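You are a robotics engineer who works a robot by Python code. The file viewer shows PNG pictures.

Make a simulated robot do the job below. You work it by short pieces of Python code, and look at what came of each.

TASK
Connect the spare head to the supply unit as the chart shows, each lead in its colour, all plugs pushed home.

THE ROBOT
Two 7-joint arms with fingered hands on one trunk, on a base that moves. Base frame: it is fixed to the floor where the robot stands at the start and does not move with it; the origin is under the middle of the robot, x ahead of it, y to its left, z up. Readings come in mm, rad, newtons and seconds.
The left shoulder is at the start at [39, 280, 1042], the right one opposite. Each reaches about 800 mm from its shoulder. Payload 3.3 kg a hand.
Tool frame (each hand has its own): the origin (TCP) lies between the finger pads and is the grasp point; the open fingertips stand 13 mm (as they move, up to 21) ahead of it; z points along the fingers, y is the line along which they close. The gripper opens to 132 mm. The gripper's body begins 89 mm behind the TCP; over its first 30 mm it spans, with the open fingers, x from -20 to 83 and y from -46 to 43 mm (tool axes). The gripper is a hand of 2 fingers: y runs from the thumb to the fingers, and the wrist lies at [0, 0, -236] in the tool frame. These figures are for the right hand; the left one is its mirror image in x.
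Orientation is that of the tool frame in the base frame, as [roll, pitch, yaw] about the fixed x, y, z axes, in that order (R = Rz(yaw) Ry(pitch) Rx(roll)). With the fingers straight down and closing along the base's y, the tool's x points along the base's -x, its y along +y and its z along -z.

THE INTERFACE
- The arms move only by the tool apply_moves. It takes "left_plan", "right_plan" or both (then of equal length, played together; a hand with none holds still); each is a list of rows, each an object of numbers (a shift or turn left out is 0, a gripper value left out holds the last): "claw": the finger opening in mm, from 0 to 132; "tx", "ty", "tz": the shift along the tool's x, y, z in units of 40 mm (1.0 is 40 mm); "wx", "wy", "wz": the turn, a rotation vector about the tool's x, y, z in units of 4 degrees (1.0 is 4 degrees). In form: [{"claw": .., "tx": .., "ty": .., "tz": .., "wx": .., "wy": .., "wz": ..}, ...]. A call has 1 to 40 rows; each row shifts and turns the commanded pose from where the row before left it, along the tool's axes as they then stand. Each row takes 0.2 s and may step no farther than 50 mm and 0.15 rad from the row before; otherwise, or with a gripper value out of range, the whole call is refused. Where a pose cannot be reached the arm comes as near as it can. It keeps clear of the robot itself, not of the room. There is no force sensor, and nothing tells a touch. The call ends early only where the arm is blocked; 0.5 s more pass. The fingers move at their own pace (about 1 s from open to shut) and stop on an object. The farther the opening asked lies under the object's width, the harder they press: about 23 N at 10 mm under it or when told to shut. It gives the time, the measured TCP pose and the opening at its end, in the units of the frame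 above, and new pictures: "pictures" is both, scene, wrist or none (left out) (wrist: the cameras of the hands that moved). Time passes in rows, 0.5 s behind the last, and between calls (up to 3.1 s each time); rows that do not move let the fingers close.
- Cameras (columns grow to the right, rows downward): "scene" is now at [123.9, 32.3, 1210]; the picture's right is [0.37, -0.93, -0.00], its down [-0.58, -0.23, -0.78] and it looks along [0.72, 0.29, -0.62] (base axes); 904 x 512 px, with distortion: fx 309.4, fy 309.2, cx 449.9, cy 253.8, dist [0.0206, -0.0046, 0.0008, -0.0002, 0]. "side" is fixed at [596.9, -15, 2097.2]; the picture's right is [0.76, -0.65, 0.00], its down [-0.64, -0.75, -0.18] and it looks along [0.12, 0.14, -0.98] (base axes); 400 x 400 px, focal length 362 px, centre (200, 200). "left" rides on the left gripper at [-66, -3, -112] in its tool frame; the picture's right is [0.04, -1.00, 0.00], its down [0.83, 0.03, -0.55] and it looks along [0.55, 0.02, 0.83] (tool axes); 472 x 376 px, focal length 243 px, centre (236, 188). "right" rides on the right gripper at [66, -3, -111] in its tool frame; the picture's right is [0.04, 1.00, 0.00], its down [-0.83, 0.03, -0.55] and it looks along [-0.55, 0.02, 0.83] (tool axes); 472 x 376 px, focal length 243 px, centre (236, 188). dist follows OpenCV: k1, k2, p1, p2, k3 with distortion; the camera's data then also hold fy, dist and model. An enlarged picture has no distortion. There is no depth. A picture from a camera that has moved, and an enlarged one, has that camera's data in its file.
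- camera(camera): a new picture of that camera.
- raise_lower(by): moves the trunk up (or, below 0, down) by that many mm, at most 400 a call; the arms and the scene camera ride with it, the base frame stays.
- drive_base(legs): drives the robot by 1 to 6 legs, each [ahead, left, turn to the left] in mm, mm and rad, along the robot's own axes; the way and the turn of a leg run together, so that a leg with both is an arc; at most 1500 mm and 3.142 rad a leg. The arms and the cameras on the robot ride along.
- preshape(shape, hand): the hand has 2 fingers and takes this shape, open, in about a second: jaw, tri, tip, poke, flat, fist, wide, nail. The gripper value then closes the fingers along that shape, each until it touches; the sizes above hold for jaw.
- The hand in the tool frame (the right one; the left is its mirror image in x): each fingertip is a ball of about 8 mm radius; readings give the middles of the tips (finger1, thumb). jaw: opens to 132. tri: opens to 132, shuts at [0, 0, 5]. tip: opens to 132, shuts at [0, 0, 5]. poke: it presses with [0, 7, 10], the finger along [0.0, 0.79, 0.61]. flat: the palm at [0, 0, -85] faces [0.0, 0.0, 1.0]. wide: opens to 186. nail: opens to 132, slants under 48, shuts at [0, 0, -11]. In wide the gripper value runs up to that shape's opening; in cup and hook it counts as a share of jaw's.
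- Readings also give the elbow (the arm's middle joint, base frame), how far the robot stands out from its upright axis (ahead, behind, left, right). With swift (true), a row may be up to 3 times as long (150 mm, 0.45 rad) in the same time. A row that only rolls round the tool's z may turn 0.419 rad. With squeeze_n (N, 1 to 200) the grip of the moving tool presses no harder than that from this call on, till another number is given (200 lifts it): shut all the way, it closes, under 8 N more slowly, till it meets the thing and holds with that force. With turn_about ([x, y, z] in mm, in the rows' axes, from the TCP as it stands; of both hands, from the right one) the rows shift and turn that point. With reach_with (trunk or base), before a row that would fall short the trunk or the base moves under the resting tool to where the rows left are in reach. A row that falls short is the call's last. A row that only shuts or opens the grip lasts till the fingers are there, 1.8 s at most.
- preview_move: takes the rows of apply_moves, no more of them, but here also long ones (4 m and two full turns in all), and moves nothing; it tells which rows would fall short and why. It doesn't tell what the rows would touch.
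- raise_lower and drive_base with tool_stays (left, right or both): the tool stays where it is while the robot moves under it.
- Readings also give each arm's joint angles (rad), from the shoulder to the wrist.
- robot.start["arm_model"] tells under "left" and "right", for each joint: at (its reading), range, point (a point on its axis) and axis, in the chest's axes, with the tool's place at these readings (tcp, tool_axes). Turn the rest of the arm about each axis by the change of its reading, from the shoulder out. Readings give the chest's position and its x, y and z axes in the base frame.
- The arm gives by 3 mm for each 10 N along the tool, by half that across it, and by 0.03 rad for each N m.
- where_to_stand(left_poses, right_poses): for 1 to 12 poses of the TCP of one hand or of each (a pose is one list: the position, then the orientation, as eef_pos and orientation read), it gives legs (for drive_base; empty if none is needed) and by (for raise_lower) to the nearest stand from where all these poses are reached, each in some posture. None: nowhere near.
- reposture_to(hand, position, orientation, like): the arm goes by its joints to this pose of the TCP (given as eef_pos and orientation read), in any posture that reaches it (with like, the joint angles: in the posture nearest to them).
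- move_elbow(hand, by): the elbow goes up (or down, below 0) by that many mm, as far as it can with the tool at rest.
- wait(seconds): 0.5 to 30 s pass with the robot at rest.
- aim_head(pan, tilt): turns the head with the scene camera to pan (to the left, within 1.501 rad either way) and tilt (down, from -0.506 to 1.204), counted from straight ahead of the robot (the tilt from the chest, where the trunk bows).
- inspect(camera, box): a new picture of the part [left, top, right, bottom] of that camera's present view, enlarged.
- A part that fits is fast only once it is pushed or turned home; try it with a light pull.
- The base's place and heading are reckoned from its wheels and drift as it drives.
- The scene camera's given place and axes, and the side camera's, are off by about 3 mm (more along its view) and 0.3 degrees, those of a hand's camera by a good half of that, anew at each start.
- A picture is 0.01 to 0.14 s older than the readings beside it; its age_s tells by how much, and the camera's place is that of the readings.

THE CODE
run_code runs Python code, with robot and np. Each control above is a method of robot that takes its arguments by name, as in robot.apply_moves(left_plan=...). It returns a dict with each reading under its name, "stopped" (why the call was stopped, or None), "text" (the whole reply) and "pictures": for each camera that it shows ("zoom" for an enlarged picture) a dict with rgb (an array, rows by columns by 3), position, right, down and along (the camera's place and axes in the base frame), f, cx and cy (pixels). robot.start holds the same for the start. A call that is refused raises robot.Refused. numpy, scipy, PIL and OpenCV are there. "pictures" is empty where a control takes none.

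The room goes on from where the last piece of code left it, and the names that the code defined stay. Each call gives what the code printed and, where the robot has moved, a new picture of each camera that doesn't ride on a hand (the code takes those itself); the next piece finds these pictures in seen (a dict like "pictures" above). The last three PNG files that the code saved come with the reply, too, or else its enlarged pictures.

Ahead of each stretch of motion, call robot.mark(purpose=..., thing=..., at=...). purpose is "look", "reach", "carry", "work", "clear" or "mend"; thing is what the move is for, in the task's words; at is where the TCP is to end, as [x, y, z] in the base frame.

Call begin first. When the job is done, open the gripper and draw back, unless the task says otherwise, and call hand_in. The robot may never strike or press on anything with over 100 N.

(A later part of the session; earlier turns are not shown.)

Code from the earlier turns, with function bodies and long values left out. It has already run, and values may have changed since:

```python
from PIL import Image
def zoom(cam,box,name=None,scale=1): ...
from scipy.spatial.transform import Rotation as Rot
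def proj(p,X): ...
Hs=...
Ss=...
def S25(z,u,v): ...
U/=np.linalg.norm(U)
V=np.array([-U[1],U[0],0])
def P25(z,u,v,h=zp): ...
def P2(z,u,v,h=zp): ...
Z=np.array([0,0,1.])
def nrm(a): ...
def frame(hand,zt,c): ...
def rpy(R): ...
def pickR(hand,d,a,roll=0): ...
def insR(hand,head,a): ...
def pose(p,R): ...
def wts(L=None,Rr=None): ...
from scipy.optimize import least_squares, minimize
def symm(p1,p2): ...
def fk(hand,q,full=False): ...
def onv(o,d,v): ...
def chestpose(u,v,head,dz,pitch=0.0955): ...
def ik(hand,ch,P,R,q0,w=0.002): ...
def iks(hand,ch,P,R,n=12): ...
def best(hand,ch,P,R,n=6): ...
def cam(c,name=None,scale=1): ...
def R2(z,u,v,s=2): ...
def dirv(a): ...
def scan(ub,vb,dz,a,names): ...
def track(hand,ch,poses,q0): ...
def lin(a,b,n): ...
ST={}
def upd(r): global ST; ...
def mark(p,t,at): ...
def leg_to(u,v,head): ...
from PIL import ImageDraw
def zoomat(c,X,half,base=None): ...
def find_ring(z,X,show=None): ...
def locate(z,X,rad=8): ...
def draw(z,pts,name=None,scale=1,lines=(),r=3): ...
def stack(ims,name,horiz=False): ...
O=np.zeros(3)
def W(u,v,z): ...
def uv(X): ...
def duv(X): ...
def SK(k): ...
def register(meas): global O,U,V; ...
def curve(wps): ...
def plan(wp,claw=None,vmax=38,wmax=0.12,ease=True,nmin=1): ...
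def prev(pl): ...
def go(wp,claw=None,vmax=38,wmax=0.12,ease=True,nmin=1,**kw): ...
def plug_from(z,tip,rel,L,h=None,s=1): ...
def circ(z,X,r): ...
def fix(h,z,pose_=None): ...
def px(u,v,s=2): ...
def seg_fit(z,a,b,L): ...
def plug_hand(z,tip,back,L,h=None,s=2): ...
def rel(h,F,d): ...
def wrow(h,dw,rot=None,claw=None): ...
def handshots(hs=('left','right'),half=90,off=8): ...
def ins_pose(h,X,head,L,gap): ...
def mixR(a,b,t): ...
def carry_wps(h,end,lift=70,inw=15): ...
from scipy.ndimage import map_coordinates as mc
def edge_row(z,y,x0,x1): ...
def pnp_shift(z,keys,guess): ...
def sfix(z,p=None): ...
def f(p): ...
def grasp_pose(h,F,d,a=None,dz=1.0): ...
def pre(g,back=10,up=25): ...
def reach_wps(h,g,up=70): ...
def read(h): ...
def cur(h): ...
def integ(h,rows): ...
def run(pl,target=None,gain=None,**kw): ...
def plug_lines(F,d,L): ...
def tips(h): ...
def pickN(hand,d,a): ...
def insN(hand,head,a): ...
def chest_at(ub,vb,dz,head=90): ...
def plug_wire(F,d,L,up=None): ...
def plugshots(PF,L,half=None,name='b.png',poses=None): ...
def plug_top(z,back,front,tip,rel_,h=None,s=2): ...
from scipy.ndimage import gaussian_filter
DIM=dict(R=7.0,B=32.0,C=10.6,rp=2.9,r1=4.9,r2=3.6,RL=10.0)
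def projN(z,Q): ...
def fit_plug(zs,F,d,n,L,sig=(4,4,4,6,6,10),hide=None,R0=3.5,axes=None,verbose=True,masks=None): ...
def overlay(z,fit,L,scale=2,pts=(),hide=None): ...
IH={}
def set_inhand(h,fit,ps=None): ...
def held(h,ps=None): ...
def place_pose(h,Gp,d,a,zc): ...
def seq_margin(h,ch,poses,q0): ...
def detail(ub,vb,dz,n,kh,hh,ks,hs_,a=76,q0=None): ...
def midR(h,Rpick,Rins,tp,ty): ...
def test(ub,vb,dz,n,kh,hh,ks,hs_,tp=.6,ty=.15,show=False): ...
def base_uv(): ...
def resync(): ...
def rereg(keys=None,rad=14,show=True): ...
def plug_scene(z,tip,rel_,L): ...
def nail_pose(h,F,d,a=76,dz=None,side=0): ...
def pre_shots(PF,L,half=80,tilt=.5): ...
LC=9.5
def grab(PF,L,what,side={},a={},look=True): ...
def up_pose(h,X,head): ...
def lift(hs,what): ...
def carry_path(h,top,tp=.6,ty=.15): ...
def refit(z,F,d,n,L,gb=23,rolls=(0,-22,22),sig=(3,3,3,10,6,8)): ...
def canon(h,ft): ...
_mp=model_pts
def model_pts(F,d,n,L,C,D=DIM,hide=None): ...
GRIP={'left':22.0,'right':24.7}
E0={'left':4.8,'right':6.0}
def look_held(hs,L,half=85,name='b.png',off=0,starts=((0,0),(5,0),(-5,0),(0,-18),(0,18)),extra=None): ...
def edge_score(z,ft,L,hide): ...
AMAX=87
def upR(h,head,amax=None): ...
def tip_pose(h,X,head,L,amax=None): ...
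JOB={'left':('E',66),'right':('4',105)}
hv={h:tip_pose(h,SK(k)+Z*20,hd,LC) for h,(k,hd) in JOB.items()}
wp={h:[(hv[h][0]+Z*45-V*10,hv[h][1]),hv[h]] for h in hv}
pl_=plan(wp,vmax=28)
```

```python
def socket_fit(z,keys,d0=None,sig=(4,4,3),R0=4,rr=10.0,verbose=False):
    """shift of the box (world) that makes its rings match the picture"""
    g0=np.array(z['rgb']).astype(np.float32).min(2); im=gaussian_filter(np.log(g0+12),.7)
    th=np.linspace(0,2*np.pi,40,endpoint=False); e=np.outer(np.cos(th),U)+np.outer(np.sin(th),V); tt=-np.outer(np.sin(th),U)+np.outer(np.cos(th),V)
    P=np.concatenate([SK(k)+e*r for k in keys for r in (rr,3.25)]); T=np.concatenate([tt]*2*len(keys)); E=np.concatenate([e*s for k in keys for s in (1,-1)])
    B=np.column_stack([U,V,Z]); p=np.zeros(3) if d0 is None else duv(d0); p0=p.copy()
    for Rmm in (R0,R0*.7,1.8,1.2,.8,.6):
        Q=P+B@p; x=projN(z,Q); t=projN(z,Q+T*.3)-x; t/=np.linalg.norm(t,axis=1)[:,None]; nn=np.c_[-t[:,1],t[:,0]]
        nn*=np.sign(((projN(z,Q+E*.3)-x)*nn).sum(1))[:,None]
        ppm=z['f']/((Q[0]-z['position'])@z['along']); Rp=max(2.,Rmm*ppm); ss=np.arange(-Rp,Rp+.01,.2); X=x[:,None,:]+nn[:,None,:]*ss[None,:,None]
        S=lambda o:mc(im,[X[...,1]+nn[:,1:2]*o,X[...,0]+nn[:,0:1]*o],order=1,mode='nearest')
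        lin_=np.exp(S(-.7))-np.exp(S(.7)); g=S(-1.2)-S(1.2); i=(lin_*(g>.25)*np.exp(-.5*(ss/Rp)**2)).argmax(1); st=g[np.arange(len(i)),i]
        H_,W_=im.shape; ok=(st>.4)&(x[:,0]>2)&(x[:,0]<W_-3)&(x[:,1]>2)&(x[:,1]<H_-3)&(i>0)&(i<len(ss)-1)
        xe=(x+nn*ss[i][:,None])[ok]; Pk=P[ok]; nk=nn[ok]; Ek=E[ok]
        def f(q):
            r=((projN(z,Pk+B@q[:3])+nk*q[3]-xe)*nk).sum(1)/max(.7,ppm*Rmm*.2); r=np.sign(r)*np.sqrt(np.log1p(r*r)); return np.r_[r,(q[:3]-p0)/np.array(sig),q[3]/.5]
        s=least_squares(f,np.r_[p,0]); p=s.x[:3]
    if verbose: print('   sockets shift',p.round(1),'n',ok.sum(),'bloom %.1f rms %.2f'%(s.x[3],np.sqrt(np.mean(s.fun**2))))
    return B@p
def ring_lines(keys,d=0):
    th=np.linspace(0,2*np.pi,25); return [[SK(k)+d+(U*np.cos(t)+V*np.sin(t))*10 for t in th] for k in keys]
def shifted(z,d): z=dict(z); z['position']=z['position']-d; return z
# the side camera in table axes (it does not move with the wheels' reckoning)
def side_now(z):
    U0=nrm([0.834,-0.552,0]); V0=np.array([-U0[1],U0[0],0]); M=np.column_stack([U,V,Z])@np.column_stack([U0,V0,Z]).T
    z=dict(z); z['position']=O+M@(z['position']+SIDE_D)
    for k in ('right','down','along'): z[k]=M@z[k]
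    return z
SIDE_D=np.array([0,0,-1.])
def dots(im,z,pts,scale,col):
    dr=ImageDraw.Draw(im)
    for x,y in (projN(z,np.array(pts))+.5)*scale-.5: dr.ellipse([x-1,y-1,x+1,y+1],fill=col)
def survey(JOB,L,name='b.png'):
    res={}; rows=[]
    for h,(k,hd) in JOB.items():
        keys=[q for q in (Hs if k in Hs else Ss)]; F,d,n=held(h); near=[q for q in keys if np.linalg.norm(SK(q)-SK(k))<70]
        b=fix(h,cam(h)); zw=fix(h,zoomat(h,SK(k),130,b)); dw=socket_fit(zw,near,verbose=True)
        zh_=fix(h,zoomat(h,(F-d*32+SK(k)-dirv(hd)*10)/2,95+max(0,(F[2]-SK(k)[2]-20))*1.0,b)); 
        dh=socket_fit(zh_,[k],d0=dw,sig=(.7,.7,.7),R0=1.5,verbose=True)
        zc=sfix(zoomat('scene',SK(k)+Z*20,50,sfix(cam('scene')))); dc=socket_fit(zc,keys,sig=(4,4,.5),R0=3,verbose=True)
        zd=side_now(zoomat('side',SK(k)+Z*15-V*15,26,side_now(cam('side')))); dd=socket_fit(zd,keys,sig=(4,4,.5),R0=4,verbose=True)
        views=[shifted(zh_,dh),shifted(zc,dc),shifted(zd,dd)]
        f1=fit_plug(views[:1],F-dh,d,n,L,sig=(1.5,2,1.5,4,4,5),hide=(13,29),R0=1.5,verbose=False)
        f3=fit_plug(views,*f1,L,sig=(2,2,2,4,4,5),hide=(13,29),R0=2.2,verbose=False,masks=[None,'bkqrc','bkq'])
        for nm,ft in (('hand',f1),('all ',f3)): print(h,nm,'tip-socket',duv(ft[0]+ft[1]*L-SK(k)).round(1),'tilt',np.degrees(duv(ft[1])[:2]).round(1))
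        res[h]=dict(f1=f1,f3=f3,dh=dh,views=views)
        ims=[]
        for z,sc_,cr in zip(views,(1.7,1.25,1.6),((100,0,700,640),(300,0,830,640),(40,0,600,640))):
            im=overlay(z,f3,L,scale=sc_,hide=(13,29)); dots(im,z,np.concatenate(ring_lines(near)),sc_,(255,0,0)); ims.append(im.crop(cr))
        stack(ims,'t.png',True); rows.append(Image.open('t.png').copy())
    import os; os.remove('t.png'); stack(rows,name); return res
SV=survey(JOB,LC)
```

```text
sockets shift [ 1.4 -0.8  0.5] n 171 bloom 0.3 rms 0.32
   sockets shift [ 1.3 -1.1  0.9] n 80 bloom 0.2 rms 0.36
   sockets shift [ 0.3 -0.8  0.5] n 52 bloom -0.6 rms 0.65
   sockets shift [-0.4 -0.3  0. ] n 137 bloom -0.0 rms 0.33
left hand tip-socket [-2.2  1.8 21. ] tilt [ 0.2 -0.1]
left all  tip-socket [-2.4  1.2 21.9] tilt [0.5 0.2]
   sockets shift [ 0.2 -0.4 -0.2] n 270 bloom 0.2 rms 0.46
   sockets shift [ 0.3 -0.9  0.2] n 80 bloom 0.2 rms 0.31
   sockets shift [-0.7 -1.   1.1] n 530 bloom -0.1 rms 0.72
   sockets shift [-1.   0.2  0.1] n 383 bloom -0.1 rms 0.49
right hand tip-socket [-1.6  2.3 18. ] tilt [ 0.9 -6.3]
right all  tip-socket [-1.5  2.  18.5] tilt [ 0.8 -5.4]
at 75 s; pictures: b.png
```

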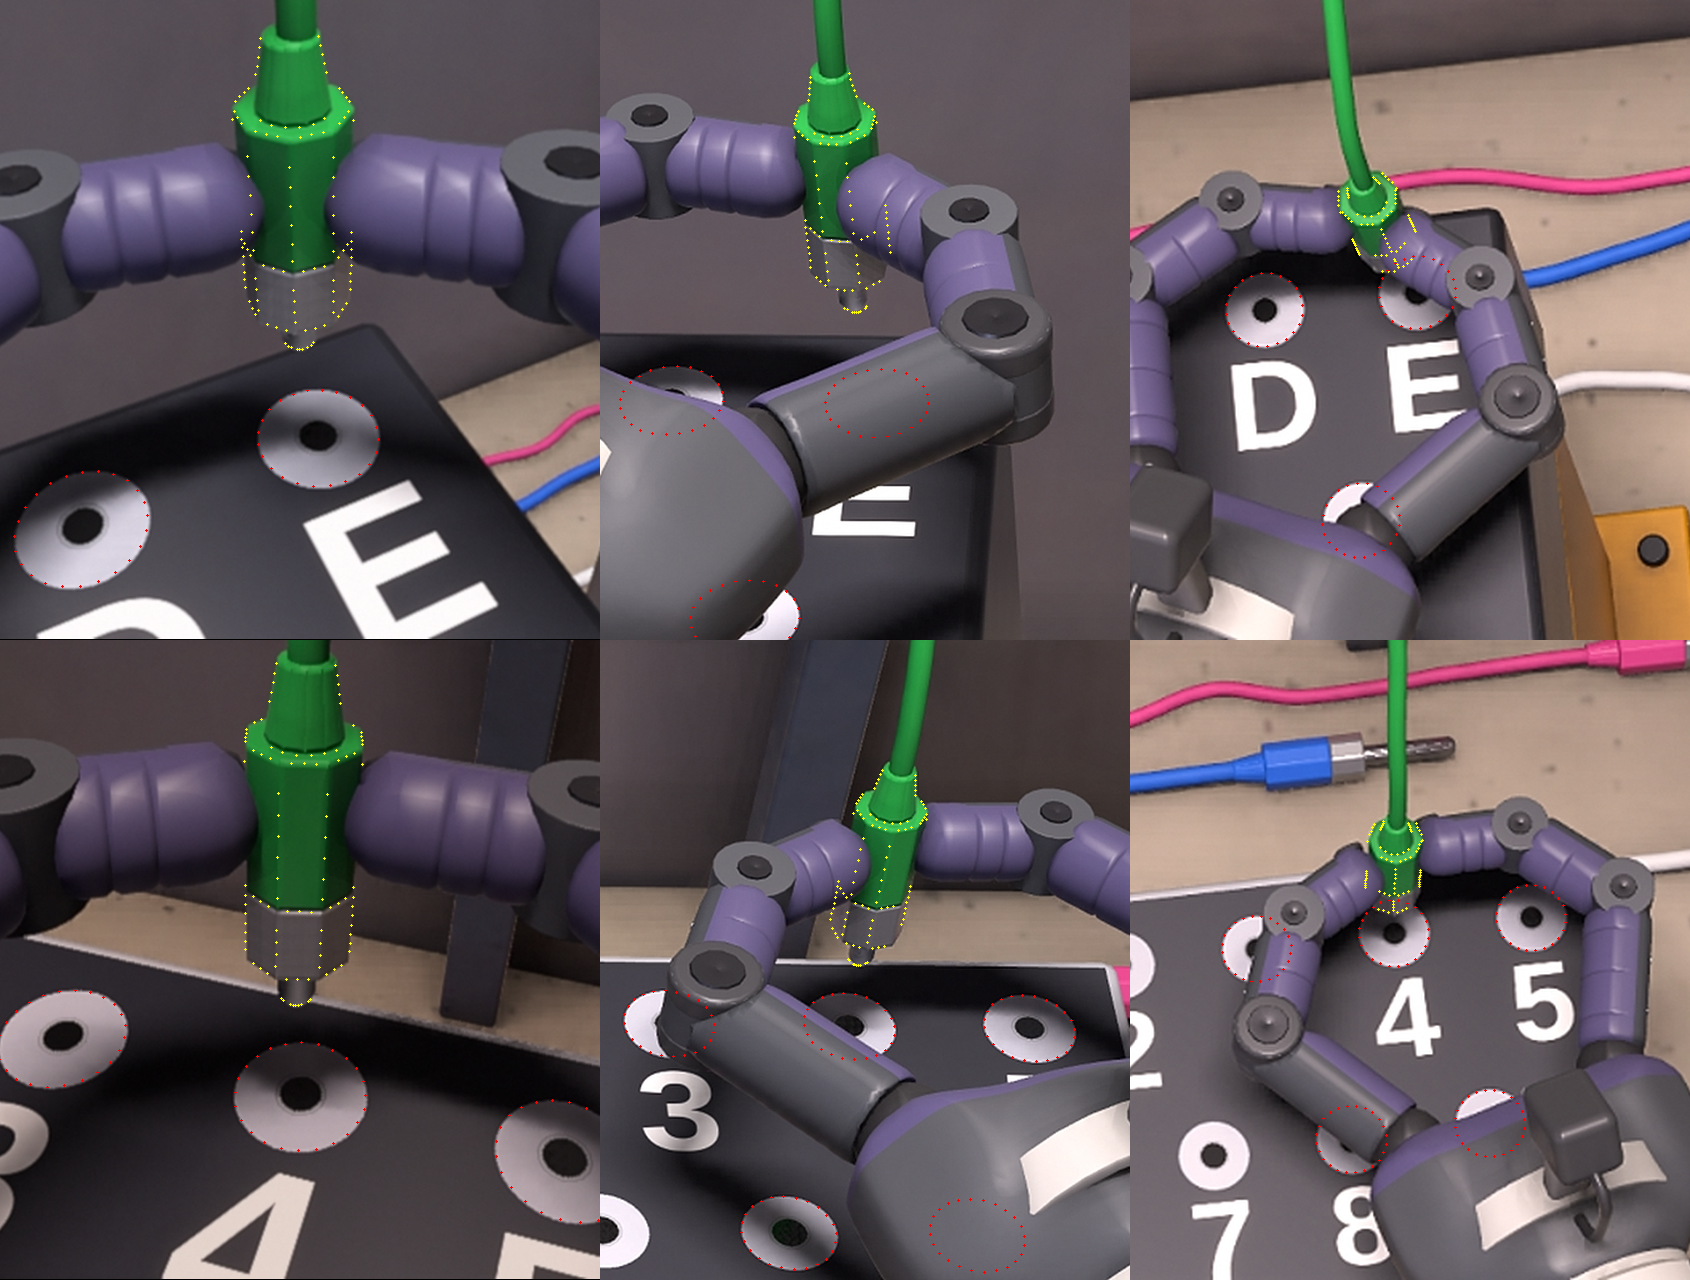

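```python
def adopt(SV):
    """take the surveyed plug poses; returns each box's shift as the hand sees it"""
    for h,s in SV.items():
        F,d,n=s['f3']; set_inhand(h,canon(h,(F+s['dh'],d,n)))
    return {h:s['dh'] for h,s in SV.items()}
def tip_now(h,L): F,d,n=held(h); return F+d*L
DH=adopt(SV); wp={}
for h,(k,hd) in JOB.items():
    P,R=cur(h); dlt=SK(k)+DH[h]+Z*2-tip_now(h,LC); lat=dlt-Z*dlt[2]
    wp[h]=[(P+lat+Z*dlt[2]*.6,R),(P+dlt,R)]
mark('work','green cable',wp['left'][-1][0]-Z*12)
r=go(wp,vmax=9)
SV=survey(JOB,LC)
```

```text
left in hand: face [19.2 -1.8 -5.9] a 85.7 yaw 0.5 | grip 19.6 behind face, e 3.8
right in hand: face [-22.7  -1.4  -8.5] a 92.5 yaw -0.0 | grip 22.6 behind face, e 4.5
left read [ 382.9  762.8 1023.8] lag [1.7 1.5 2.1] rot [ 0.  0. -0.] grip 7.8 q [ 0.82  0.31 -1.37  1.2   0.47 -0.26  2.52]
right read [627.7 764.4 904.3] lag [-1.1 -0.9  0.3] rot [0. 0. 0.] grip 9.8 q [ 0.57  0.12 -0.92  0.62  0.48  0.3   2.33]
   sockets shift [ 0.1 -2.9 -1.2] n 154 bloom 0.2 rms 0.36
   sockets shift [-0.  -3.3 -0.9] n 74 bloom 0.2 rms 0.39
   sockets shift [-0.2 -0.9  0.6] n 177 bloom 0.0 rms 0.55
   sockets shift [-0.4 -0.3  0. ] n 202 bloom -0.1 rms 0.54
left hand tip-socket [1.6 2.7 3.1] tilt [0.4 0.2]
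left all  tip-socket [1.3 2.2 3.7] tilt [0.5 0.3]
   sockets shift [ 0.9  1.1 -1.4] n 237 bloom 0.2 rms 0.48
   sockets shift [ 1.   0.7 -1.1] n 58 bloom 0.3 rms 0.30
   sockets shift [-0.8 -0.9  1. ] n 538 bloom -0.1 rms 0.72
   sockets shift [-0.9  0.2 -0.1] n 372 bloom -0.1 rms 0.54
right hand tip-socket [-0.7 -1.7  3.1] tilt [ 0.9 -6.6]
right all  tip-socket [-0.6 -1.9  3.4] tilt [ 0.8 -6. ]
at 77 s; pictures: scene, side, b.png
```

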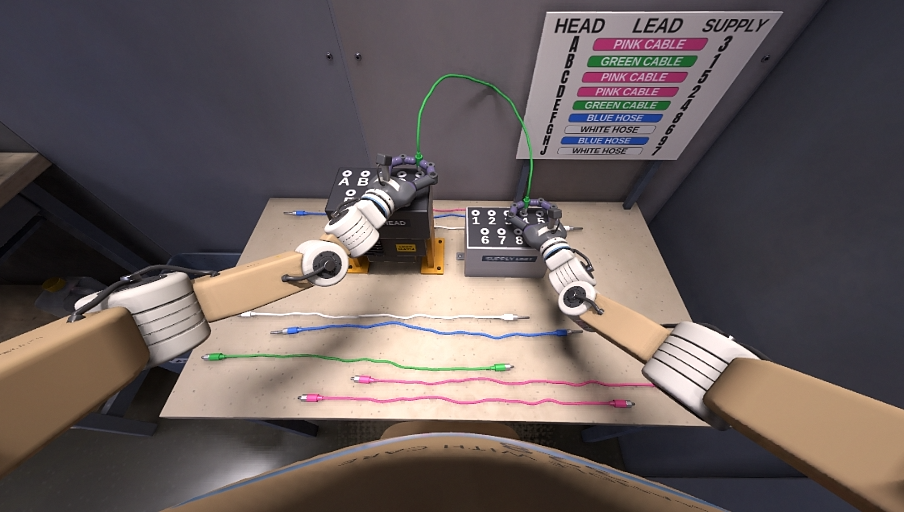

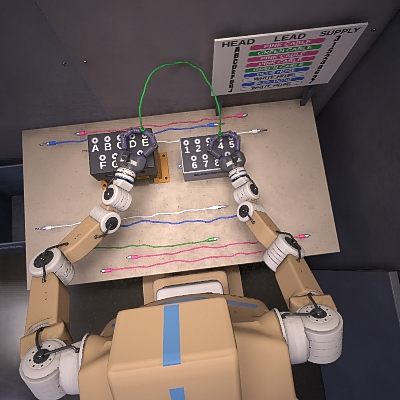

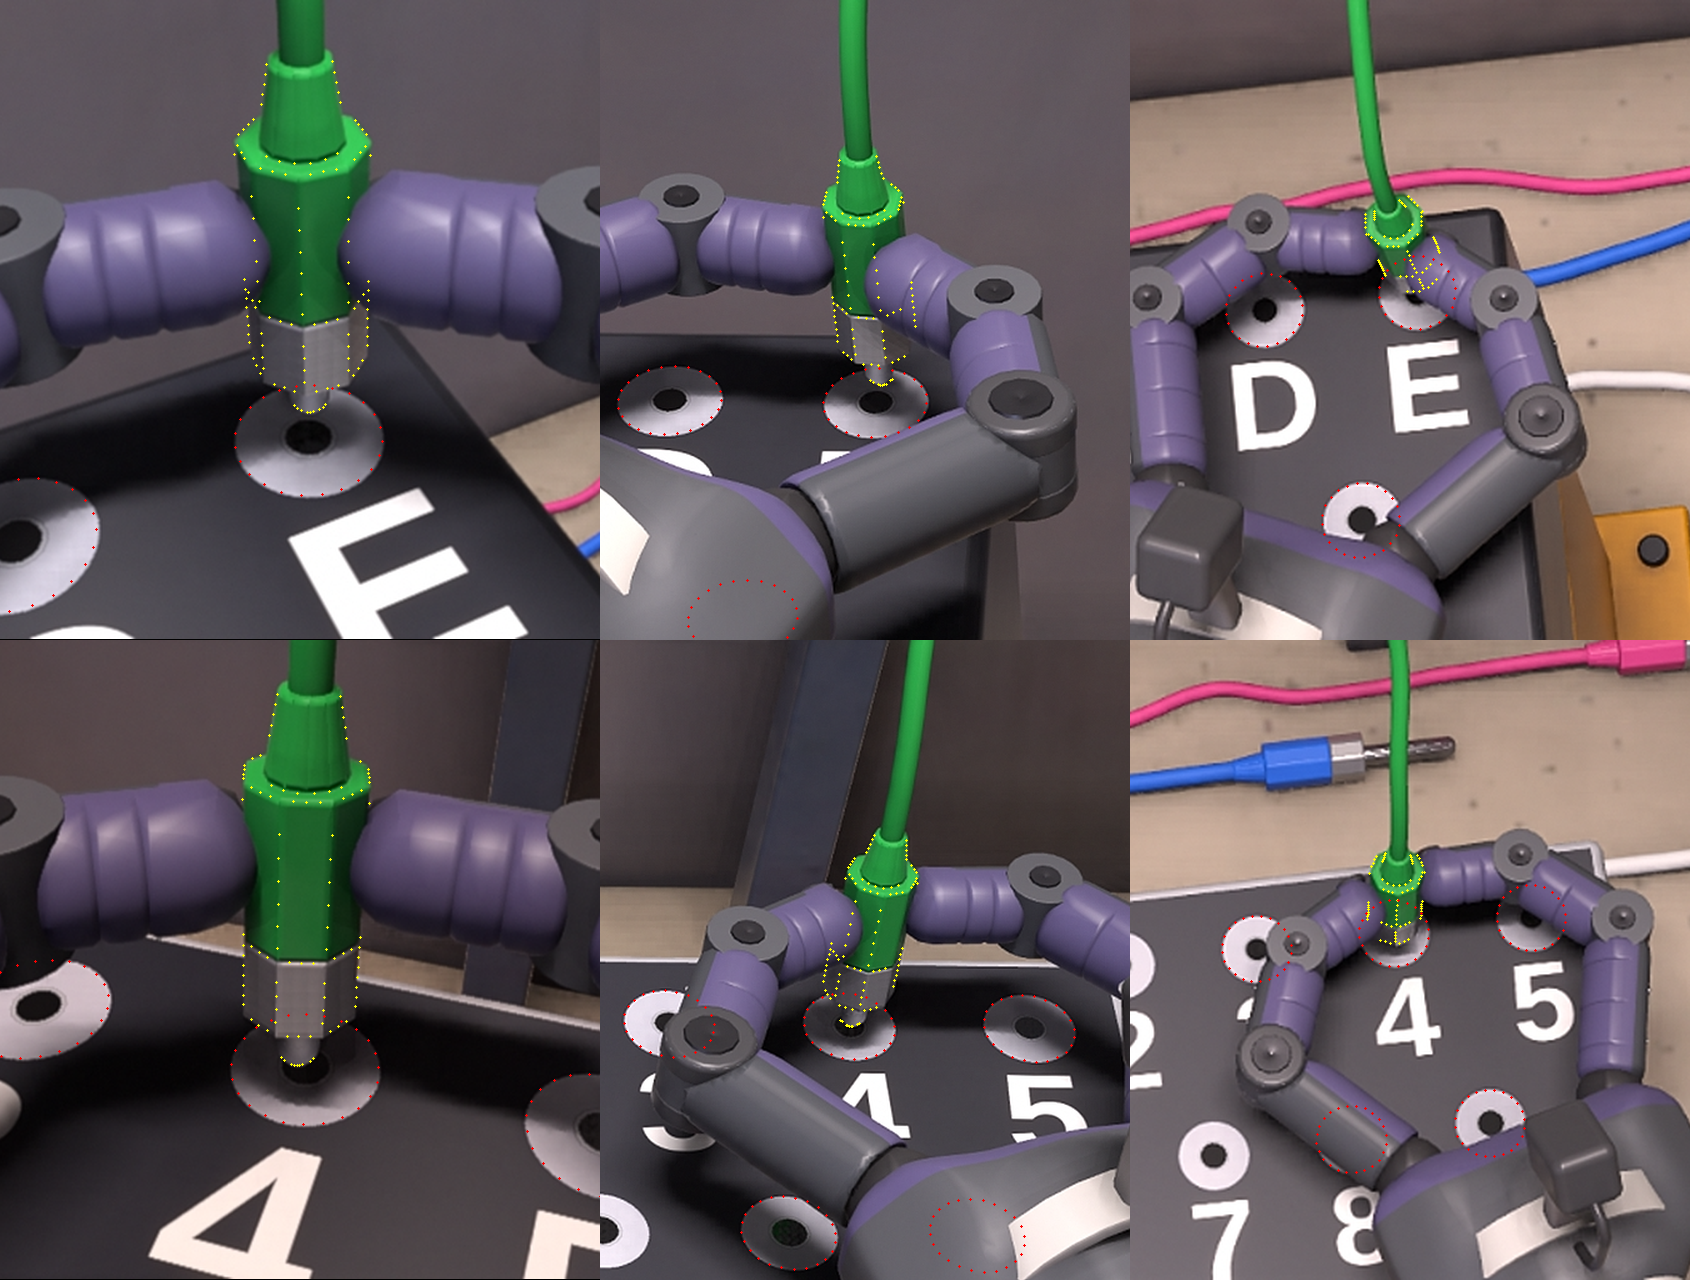

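```python
def enter_rows(h,k,dh,L,depth,steps=None):
    F,d,n=held(h); dlt=SK(k)+dh-(F+d*L); lat=dlt-Z*dlt[2]; gap=-dlt[2]
    straight=(d-Z*d[2])*(L+22)   # grip point back over the axis
    rows=[wrow(h,lat-Z*max(0,gap-2)*.7),wrow(h,-Z*(gap-max(0,gap-2)*.7-.5)),wrow(h,-Z*2.5),wrow(h,-Z*(depth-2)+straight*.6)]
    return rows
DH=adopt(SV)
r=run({h+'_plan':enter_rows(h,k,DH[h],LC,5) for h,(k,hd) in JOB.items()})
SV=survey(JOB,LC)
```

```text
left in hand: face [19.3 -1.9 -5.8] a 85.6 yaw 0.5 | grip 19.7 behind face, e 3.8
right in hand: face [-22.7  -1.4  -8.7] a 93.0 yaw -0.1 | grip 22.5 behind face, e 4.5
left read [ 380.3  760.8 1016.3] lag [0.3 1.6 3.3] rot [ 0.2 -0.1  0. ] grip 7.8 q [ 0.81  0.3  -1.37  1.18  0.49 -0.23  2.52]
right read [628.7 764.6 897.9] lag [-1.  -0.6  2.3] rot [ 0.2 -0.  -0. ] grip 9.9 q [ 0.59  0.06 -0.88  0.48  0.47  0.39  2.32]
   sockets shift [ 0.2 -2.8 -2.4] n 111 bloom 0.3 rms 0.36
   sockets shift [ 0.2 -3.  -2.4] n 28 bloom 0.3 rms 0.19
   sockets shift [-0.2 -0.7  0.4] n 157 bloom 0.1 rms 0.54
   sockets shift [-0.3 -0.3 -0.1] n 195 bloom -0.1 rms 0.63
left hand tip-socket [ 0.8  2.  -3.2] tilt [1.7 3.3]
left all  tip-socket [ 0.7  1.8 -3.2] tilt [1.6 3. ]
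   sockets shift [ 1.2  0.4 -2.6] n 150 bloom 0.2 rms 0.53
   sockets shift [ 1.2  0.  -2.3] n 46 bloom 0.3 rms 0.33
   sockets shift [-0.8 -1.   1.1] n 523 bloom -0.1 rms 0.72
   sockets shift [-0.9  0.1  0.1] n 354 bloom -0.2 rms 0.54
right hand tip-socket [-0.5  1.7 -3.1] tilt [ 0.1 -0.8]
right all  tip-socket [-0.5  1.8 -3.3] tilt [ 0.1 -0.6]
at 78 s; pictures: scene, side, b.png
```

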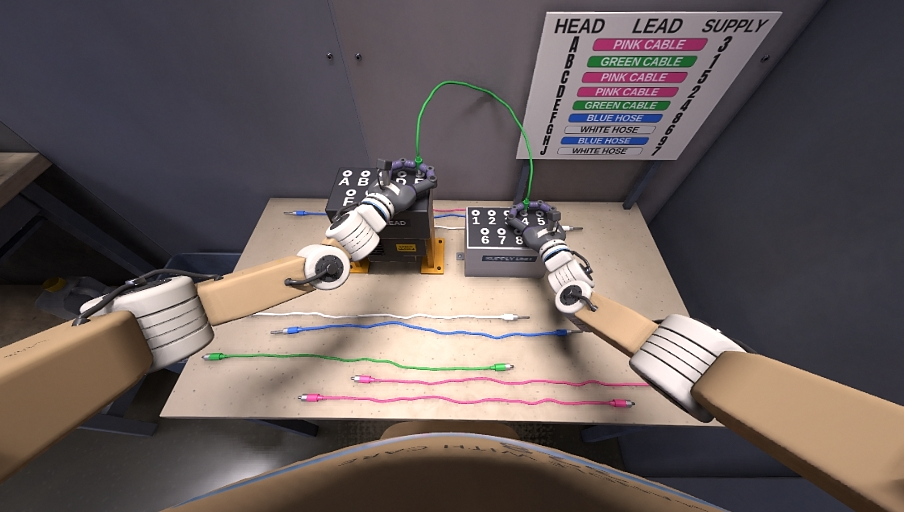

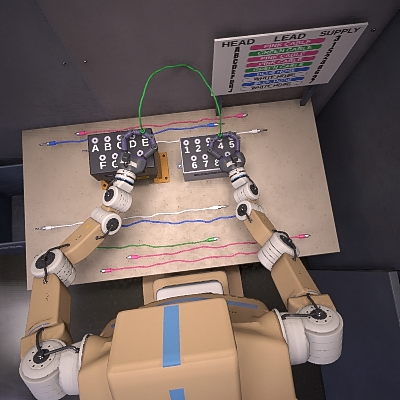

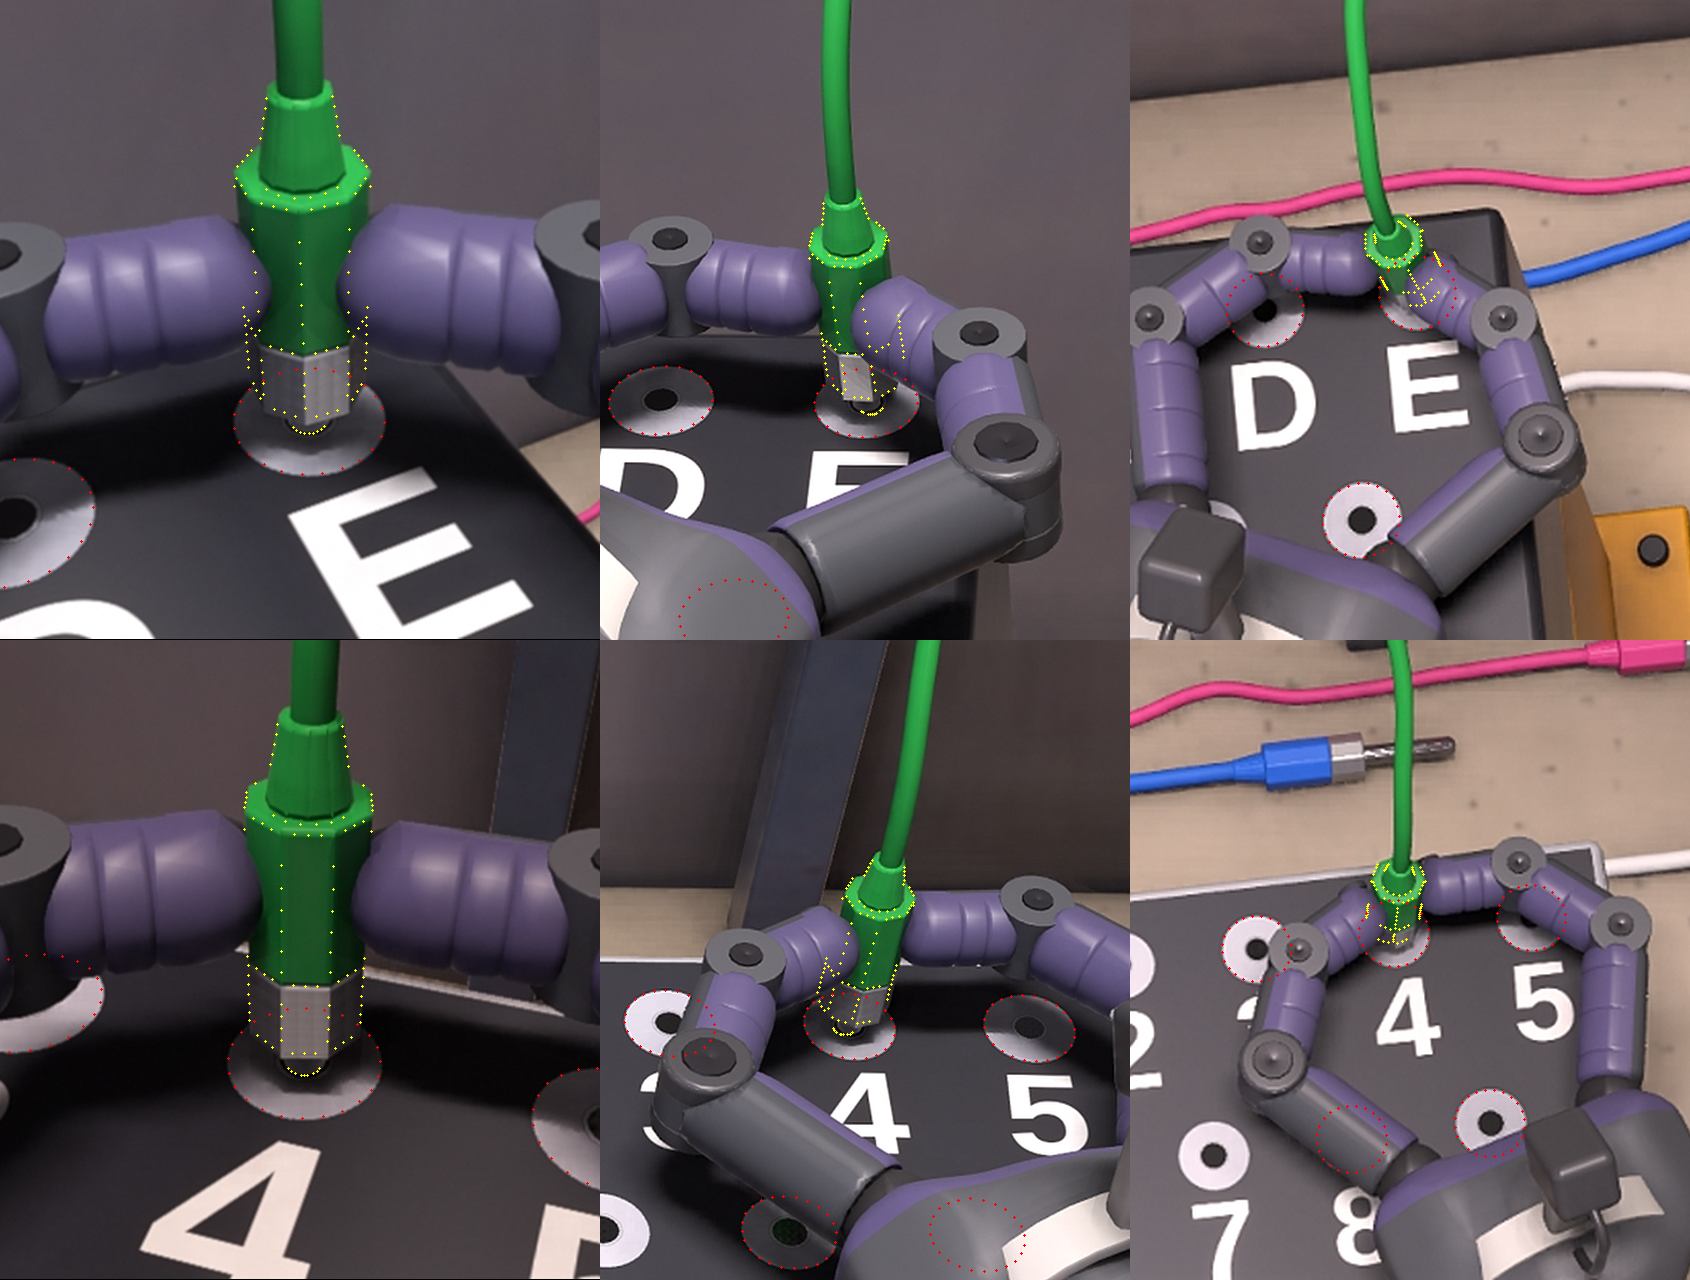

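```python
DH=adopt(SV)
pl_={h+'_plan':[wrow(h,-Z*2.5+(V*.8 if h=='left' else 0),claw=0),wrow(h,-Z*2.5),wrow(h,-Z*2.5)] for h in JOB}
r=run(pl_,squeeze_n=20)
SV=survey(JOB,LC)
```

```text
left in hand: face [18.9 -1.8 -4.2] a 82.7 yaw 0.6 | grip 19.8 behind face, e 4.3
right in hand: face [-22.1  -1.2  -6.4] a 87.6 yaw 0.5 | grip 22.3 behind face, e 4.7
left read [ 381.   761.4 1012.7] lag [1.  1.4 7.2] rot [ 0.2 -0.3 -0.1] grip 6.9 q [ 0.8   0.28 -1.36  1.14  0.49 -0.2   2.52]
right read [627.6 765.2 891.5] lag [-2.2 -0.   3.4] rot [ 0.3 -0.  -0. ] grip 9.2 q [ 0.66 -0.04 -0.75  0.24  0.41  0.56  2.25]
   sockets shift [ 3.2  4.8 -2.7] n 44 bloom 0.7 rms 0.92
   sockets shift [ 3.1  5.  -2.5] n 14 bloom -0.1 rms 0.57
   sockets shift [-0.3 -0.6  0.3] n 135 bloom 0.1 rms 0.48
   sockets shift [-0.3 -0.3 -0. ] n 193 bloom -0.1 rms 0.60
left hand tip-socket [ -3.2  -7.6 -10.3] tilt [-0.1 -0.8]
left all  tip-socket [ -3.   -7.1 -10.9] tilt [-0.3 -1.2]
   sockets shift [ 1.4 -0.2 -3.8] n 109 bloom 0.2 rms 0.55
   sockets shift [ 1.4 -0.5 -3.6] n 31 bloom 0.3 rms 0.37
   sockets shift [-0.8 -1.   1.1] n 463 bloom -0.1 rms 0.69
   sockets shift [-0.9  0.1  0.1] n 340 bloom -0.2 rms 0.56
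right hand tip-socket [-0.1  0.1 -9.4] tilt [ 0.6 -4.5]
right all  tip-socket [ 0.1 -0.3 -9. ] tilt [ 0.4 -3.5]
at 79 s; pictures: scene, side, b.png
```

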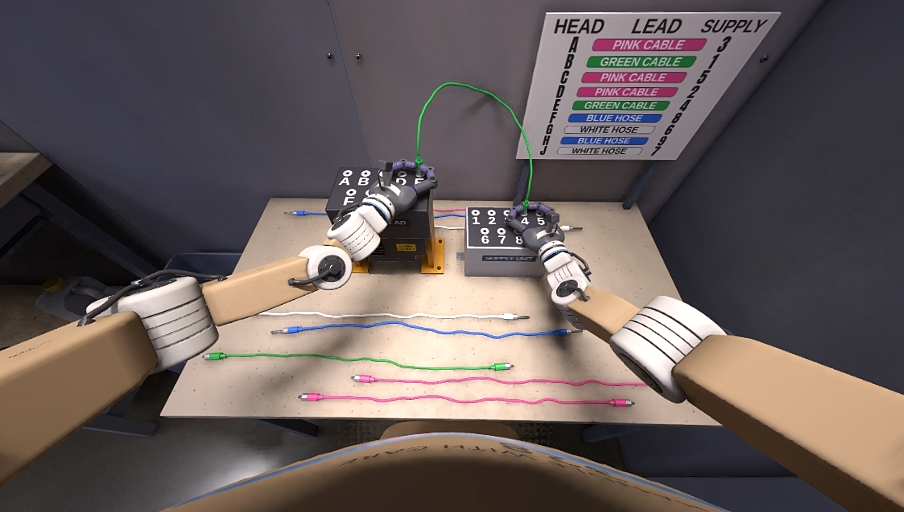

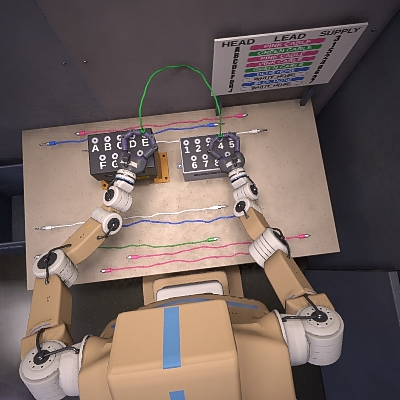

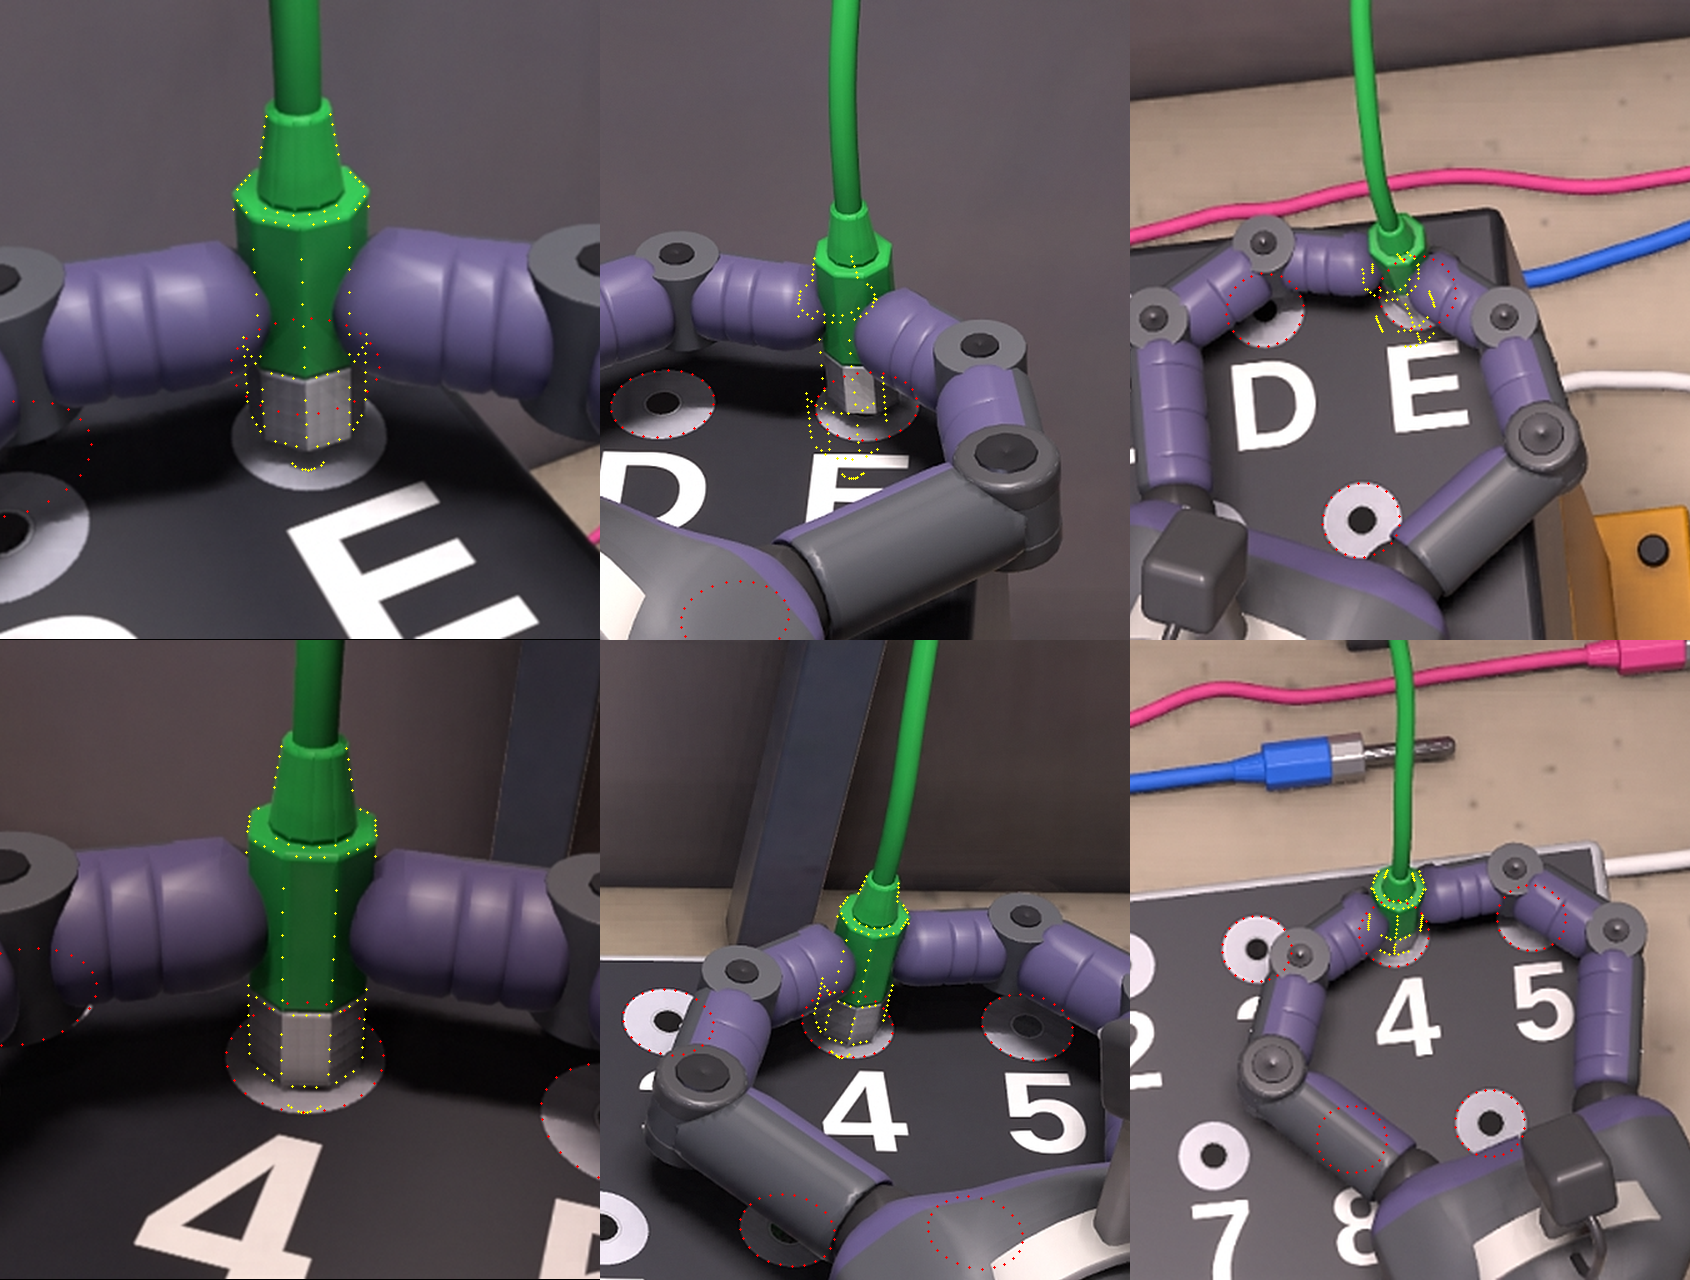

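```python
BIAS={'left':np.zeros(3),'right':np.zeros(3)}
def survey(JOB,L,name='b.png',far=True):
    res={}; rows=[]
    for h,(k,hd) in JOB.items():
        ps=read(h); keys=[q for q in (Hs if k in Hs else Ss)]; F,d,n=held(h,ps); near=[q for q in keys if np.linalg.norm(SK(q)-SK(k))<70]
        b=fix(h,cam(h),ps); zw=fix(h,zoomat(h,SK(k),130,b),ps); dw=socket_fit(zw,near,d0=BIAS[h],sig=(2,2,1.5),R0=3.5)
        zh_=fix(h,zoomat(h,(F-d*32+SK(k)-dirv(hd)*10)/2,95+max(0,(F[2]-SK(k)[2]-20))*1.0,b),ps)
        dh=socket_fit(zh_,[k],d0=dw,sig=(.7,.7,.7),R0=1.5); BIAS[h]=dh*.5
        zc=sfix(zoomat('scene',SK(k)+Z*20,50,sfix(cam('scene')))); dc=socket_fit(zc,keys,sig=(3,3,.5),R0=3)
        zd=side_now(zoomat('side',SK(k)+Z*15-V*15,26,side_now(cam('side')))); dd=socket_fit(zd,keys,d0=-U*.6,sig=(1,1,.3),R0=2)
        views=[shifted(zh_,dh),shifted(zc,dc),shifted(zd,dd)]
        f1=fit_plug(views[:1],F-dh,d,n,L,sig=(1.5,2,1.5,5,4,5),hide=(13,29),R0=2.2,verbose=False)
        f3=fit_plug(views,*f1,L,sig=(2,2,2,4,4,5),hide=(13,29),R0=2.0,verbose=False,masks=[None,'bkqrc','bkq']) if far else f1
        print(h,'dh',duv(dh).round(1),' '.join('| %s tip %s face z %.1f tilt %s'%(nm,duv(ft[0]+ft[1]*L-SK(k)).round(1),ft[0][2]-SK(k)[2],np.degrees(duv(ft[1])[:2]).round(1)) for nm,ft in (('hand',f1),('all',f3))))
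        res[h]=dict(f1=f1,f3=f3,dh=dh,views=views,ps=ps)
        set_inhand(h,canon(h,(f3[0]+dh,f3[1],f3[2])),ps)
        ims=[]
        for z,sc_,cr in zip(views,(1.45,1.05,1.35),((90,0,590,540),(250,0,700,540),(40,0,500,540))):
            im=overlay(z,f3,L,scale=sc_,hide=(13,29)); dots(im,z,np.concatenate(ring_lines(near)),sc_,(255,0,0)); ims.append(im.crop(cr))
        o=Image.new('RGB',(1410,540)); x=0
        for im in ims: o.paste(im,(x,0)); x+=im.width
        rows.append(o)
    stack(rows,name); return res
BIAS['left']=U*.7-V*1.5+Z*1.5
SV=survey(JOB,LC)
```

```text
left dh [ 0.8 -1.7  0.4] | hand tip [ 0.2  0.7 -6.2] face z 3.3 tilt [ 0.1 -0.9] | all tip [ 0.1  0.6 -5.9] face z 3.6 tilt [ 0.2 -0.6]
left in hand: face [18.6 -1.7 -6.1] a 87.0 yaw 0.6 | grip 18.9 behind face, e 3.9
right dh [-0.8 -0.3 -0.4] | hand tip [-0.1  0.1 -9.4] face z 0.1 tilt [ 0.6 -4.2] | all tip [ 0.2 -0.4 -8.9] face z 0.6 tilt [ 0.6 -3.5]
right in hand: face [-21.7  -1.   -8.7] a 90.9 yaw 0.2 | grip 21.7 behind face, e 3.7
at 79 s; pictures: b.png
```

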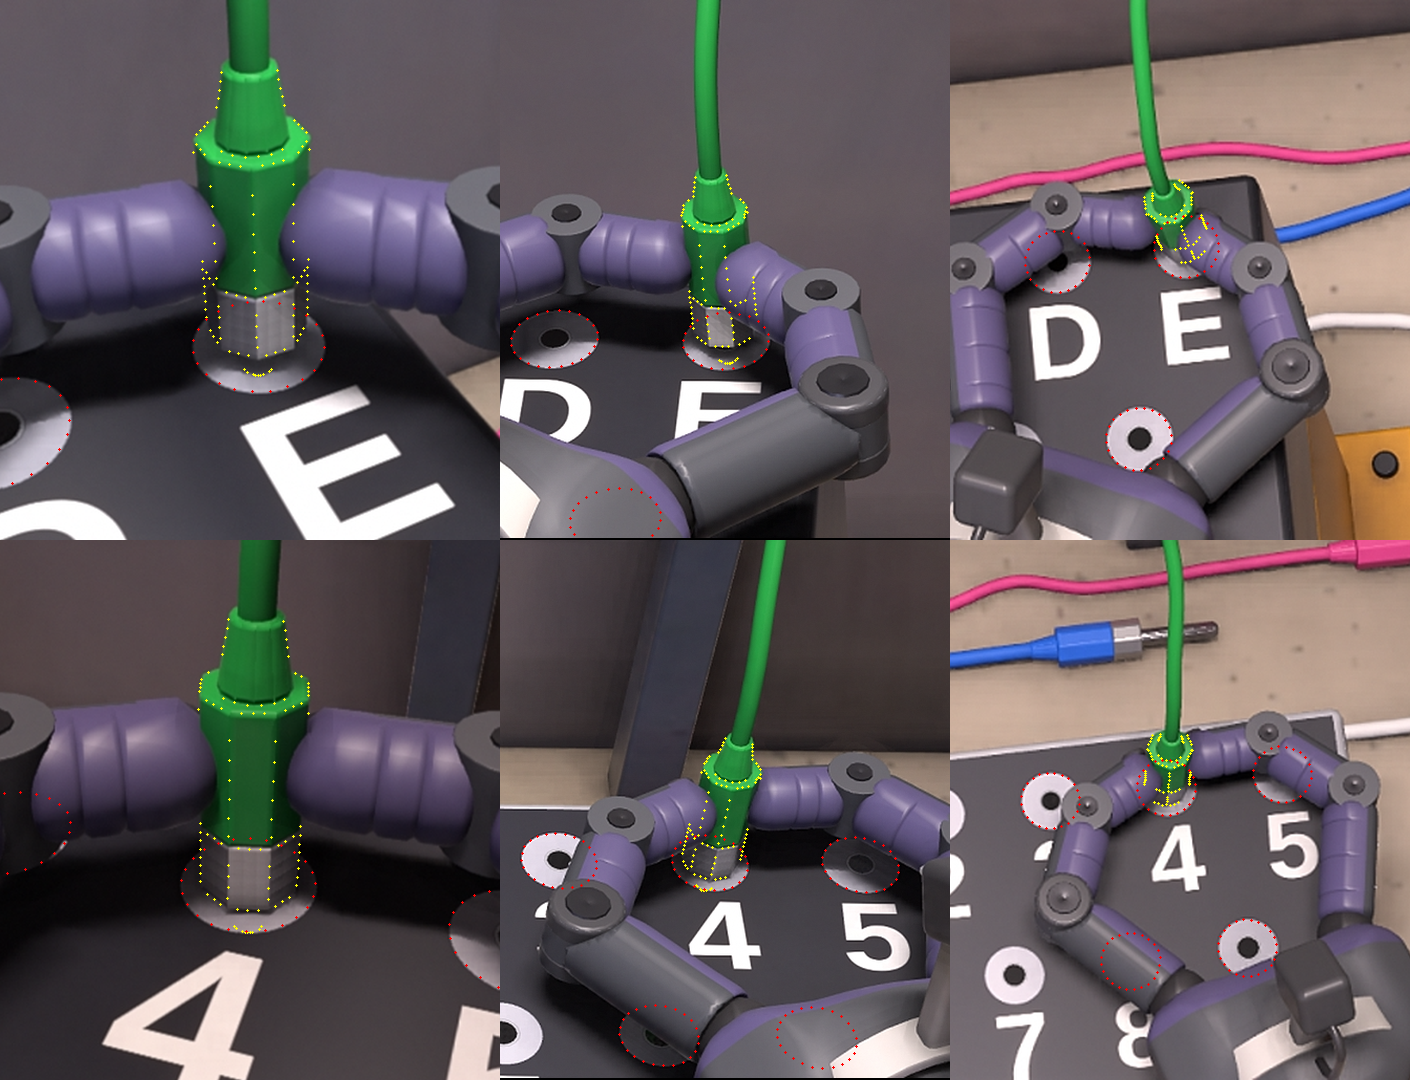

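```python
pl_={'left_plan':[wrow('left',-Z*1.5),wrow('left',-Z*1.5)],'right_plan':[wrow('right',-Z*1.0-V*.8),wrow('right',-Z*1.0-V*.7)]}
r=run(pl_)
print(ST['chest position'])
SV=survey(JOB,LC)
```

```text
left read [ 380.   760.9 1008.8] lag [-0.   1.   6.3] rot [ 0.3 -0.3 -0. ] grip 6.9 q [ 0.8   0.27 -1.36  1.12  0.49 -0.19  2.52]
right read [628.3 765.5 890. ] lag [-1.4  1.7  3.9] rot [ 0.4  0.  -0. ] grip 9.1 q [ 0.63 -0.02 -0.72  0.31  0.38  0.53  2.2 ]
[465.2, -140.2, 1301.6]
left dh [-0.4 -2.3  0.3] | hand tip [ 0.2  0.8 -9.8] face z -0.3 tilt [-0.1 -0.5] | all tip [ 0.1  0.8 -9.6] face z -0.1 tilt [-0.  -0.4]
left in hand: face [18.6 -1.5 -6.1] a 86.9 yaw 0.8 | grip 18.8 behind face, e 3.8
right dh [ 0.1  0.8 -0.9] | hand tip [-0.2  0.6 -9.9] face z -0.4 tilt [ 0.2 -1.2] | all tip [-0.1  0.5 -9.8] face z -0.3 tilt [ 0.2 -1. ]
right in hand: face [-21.5  -0.9  -7.5] a 88.5 yaw 0.5 | grip 21.6 behind face, e 3.9
at 80 s; pictures: scene, side, b.png
```

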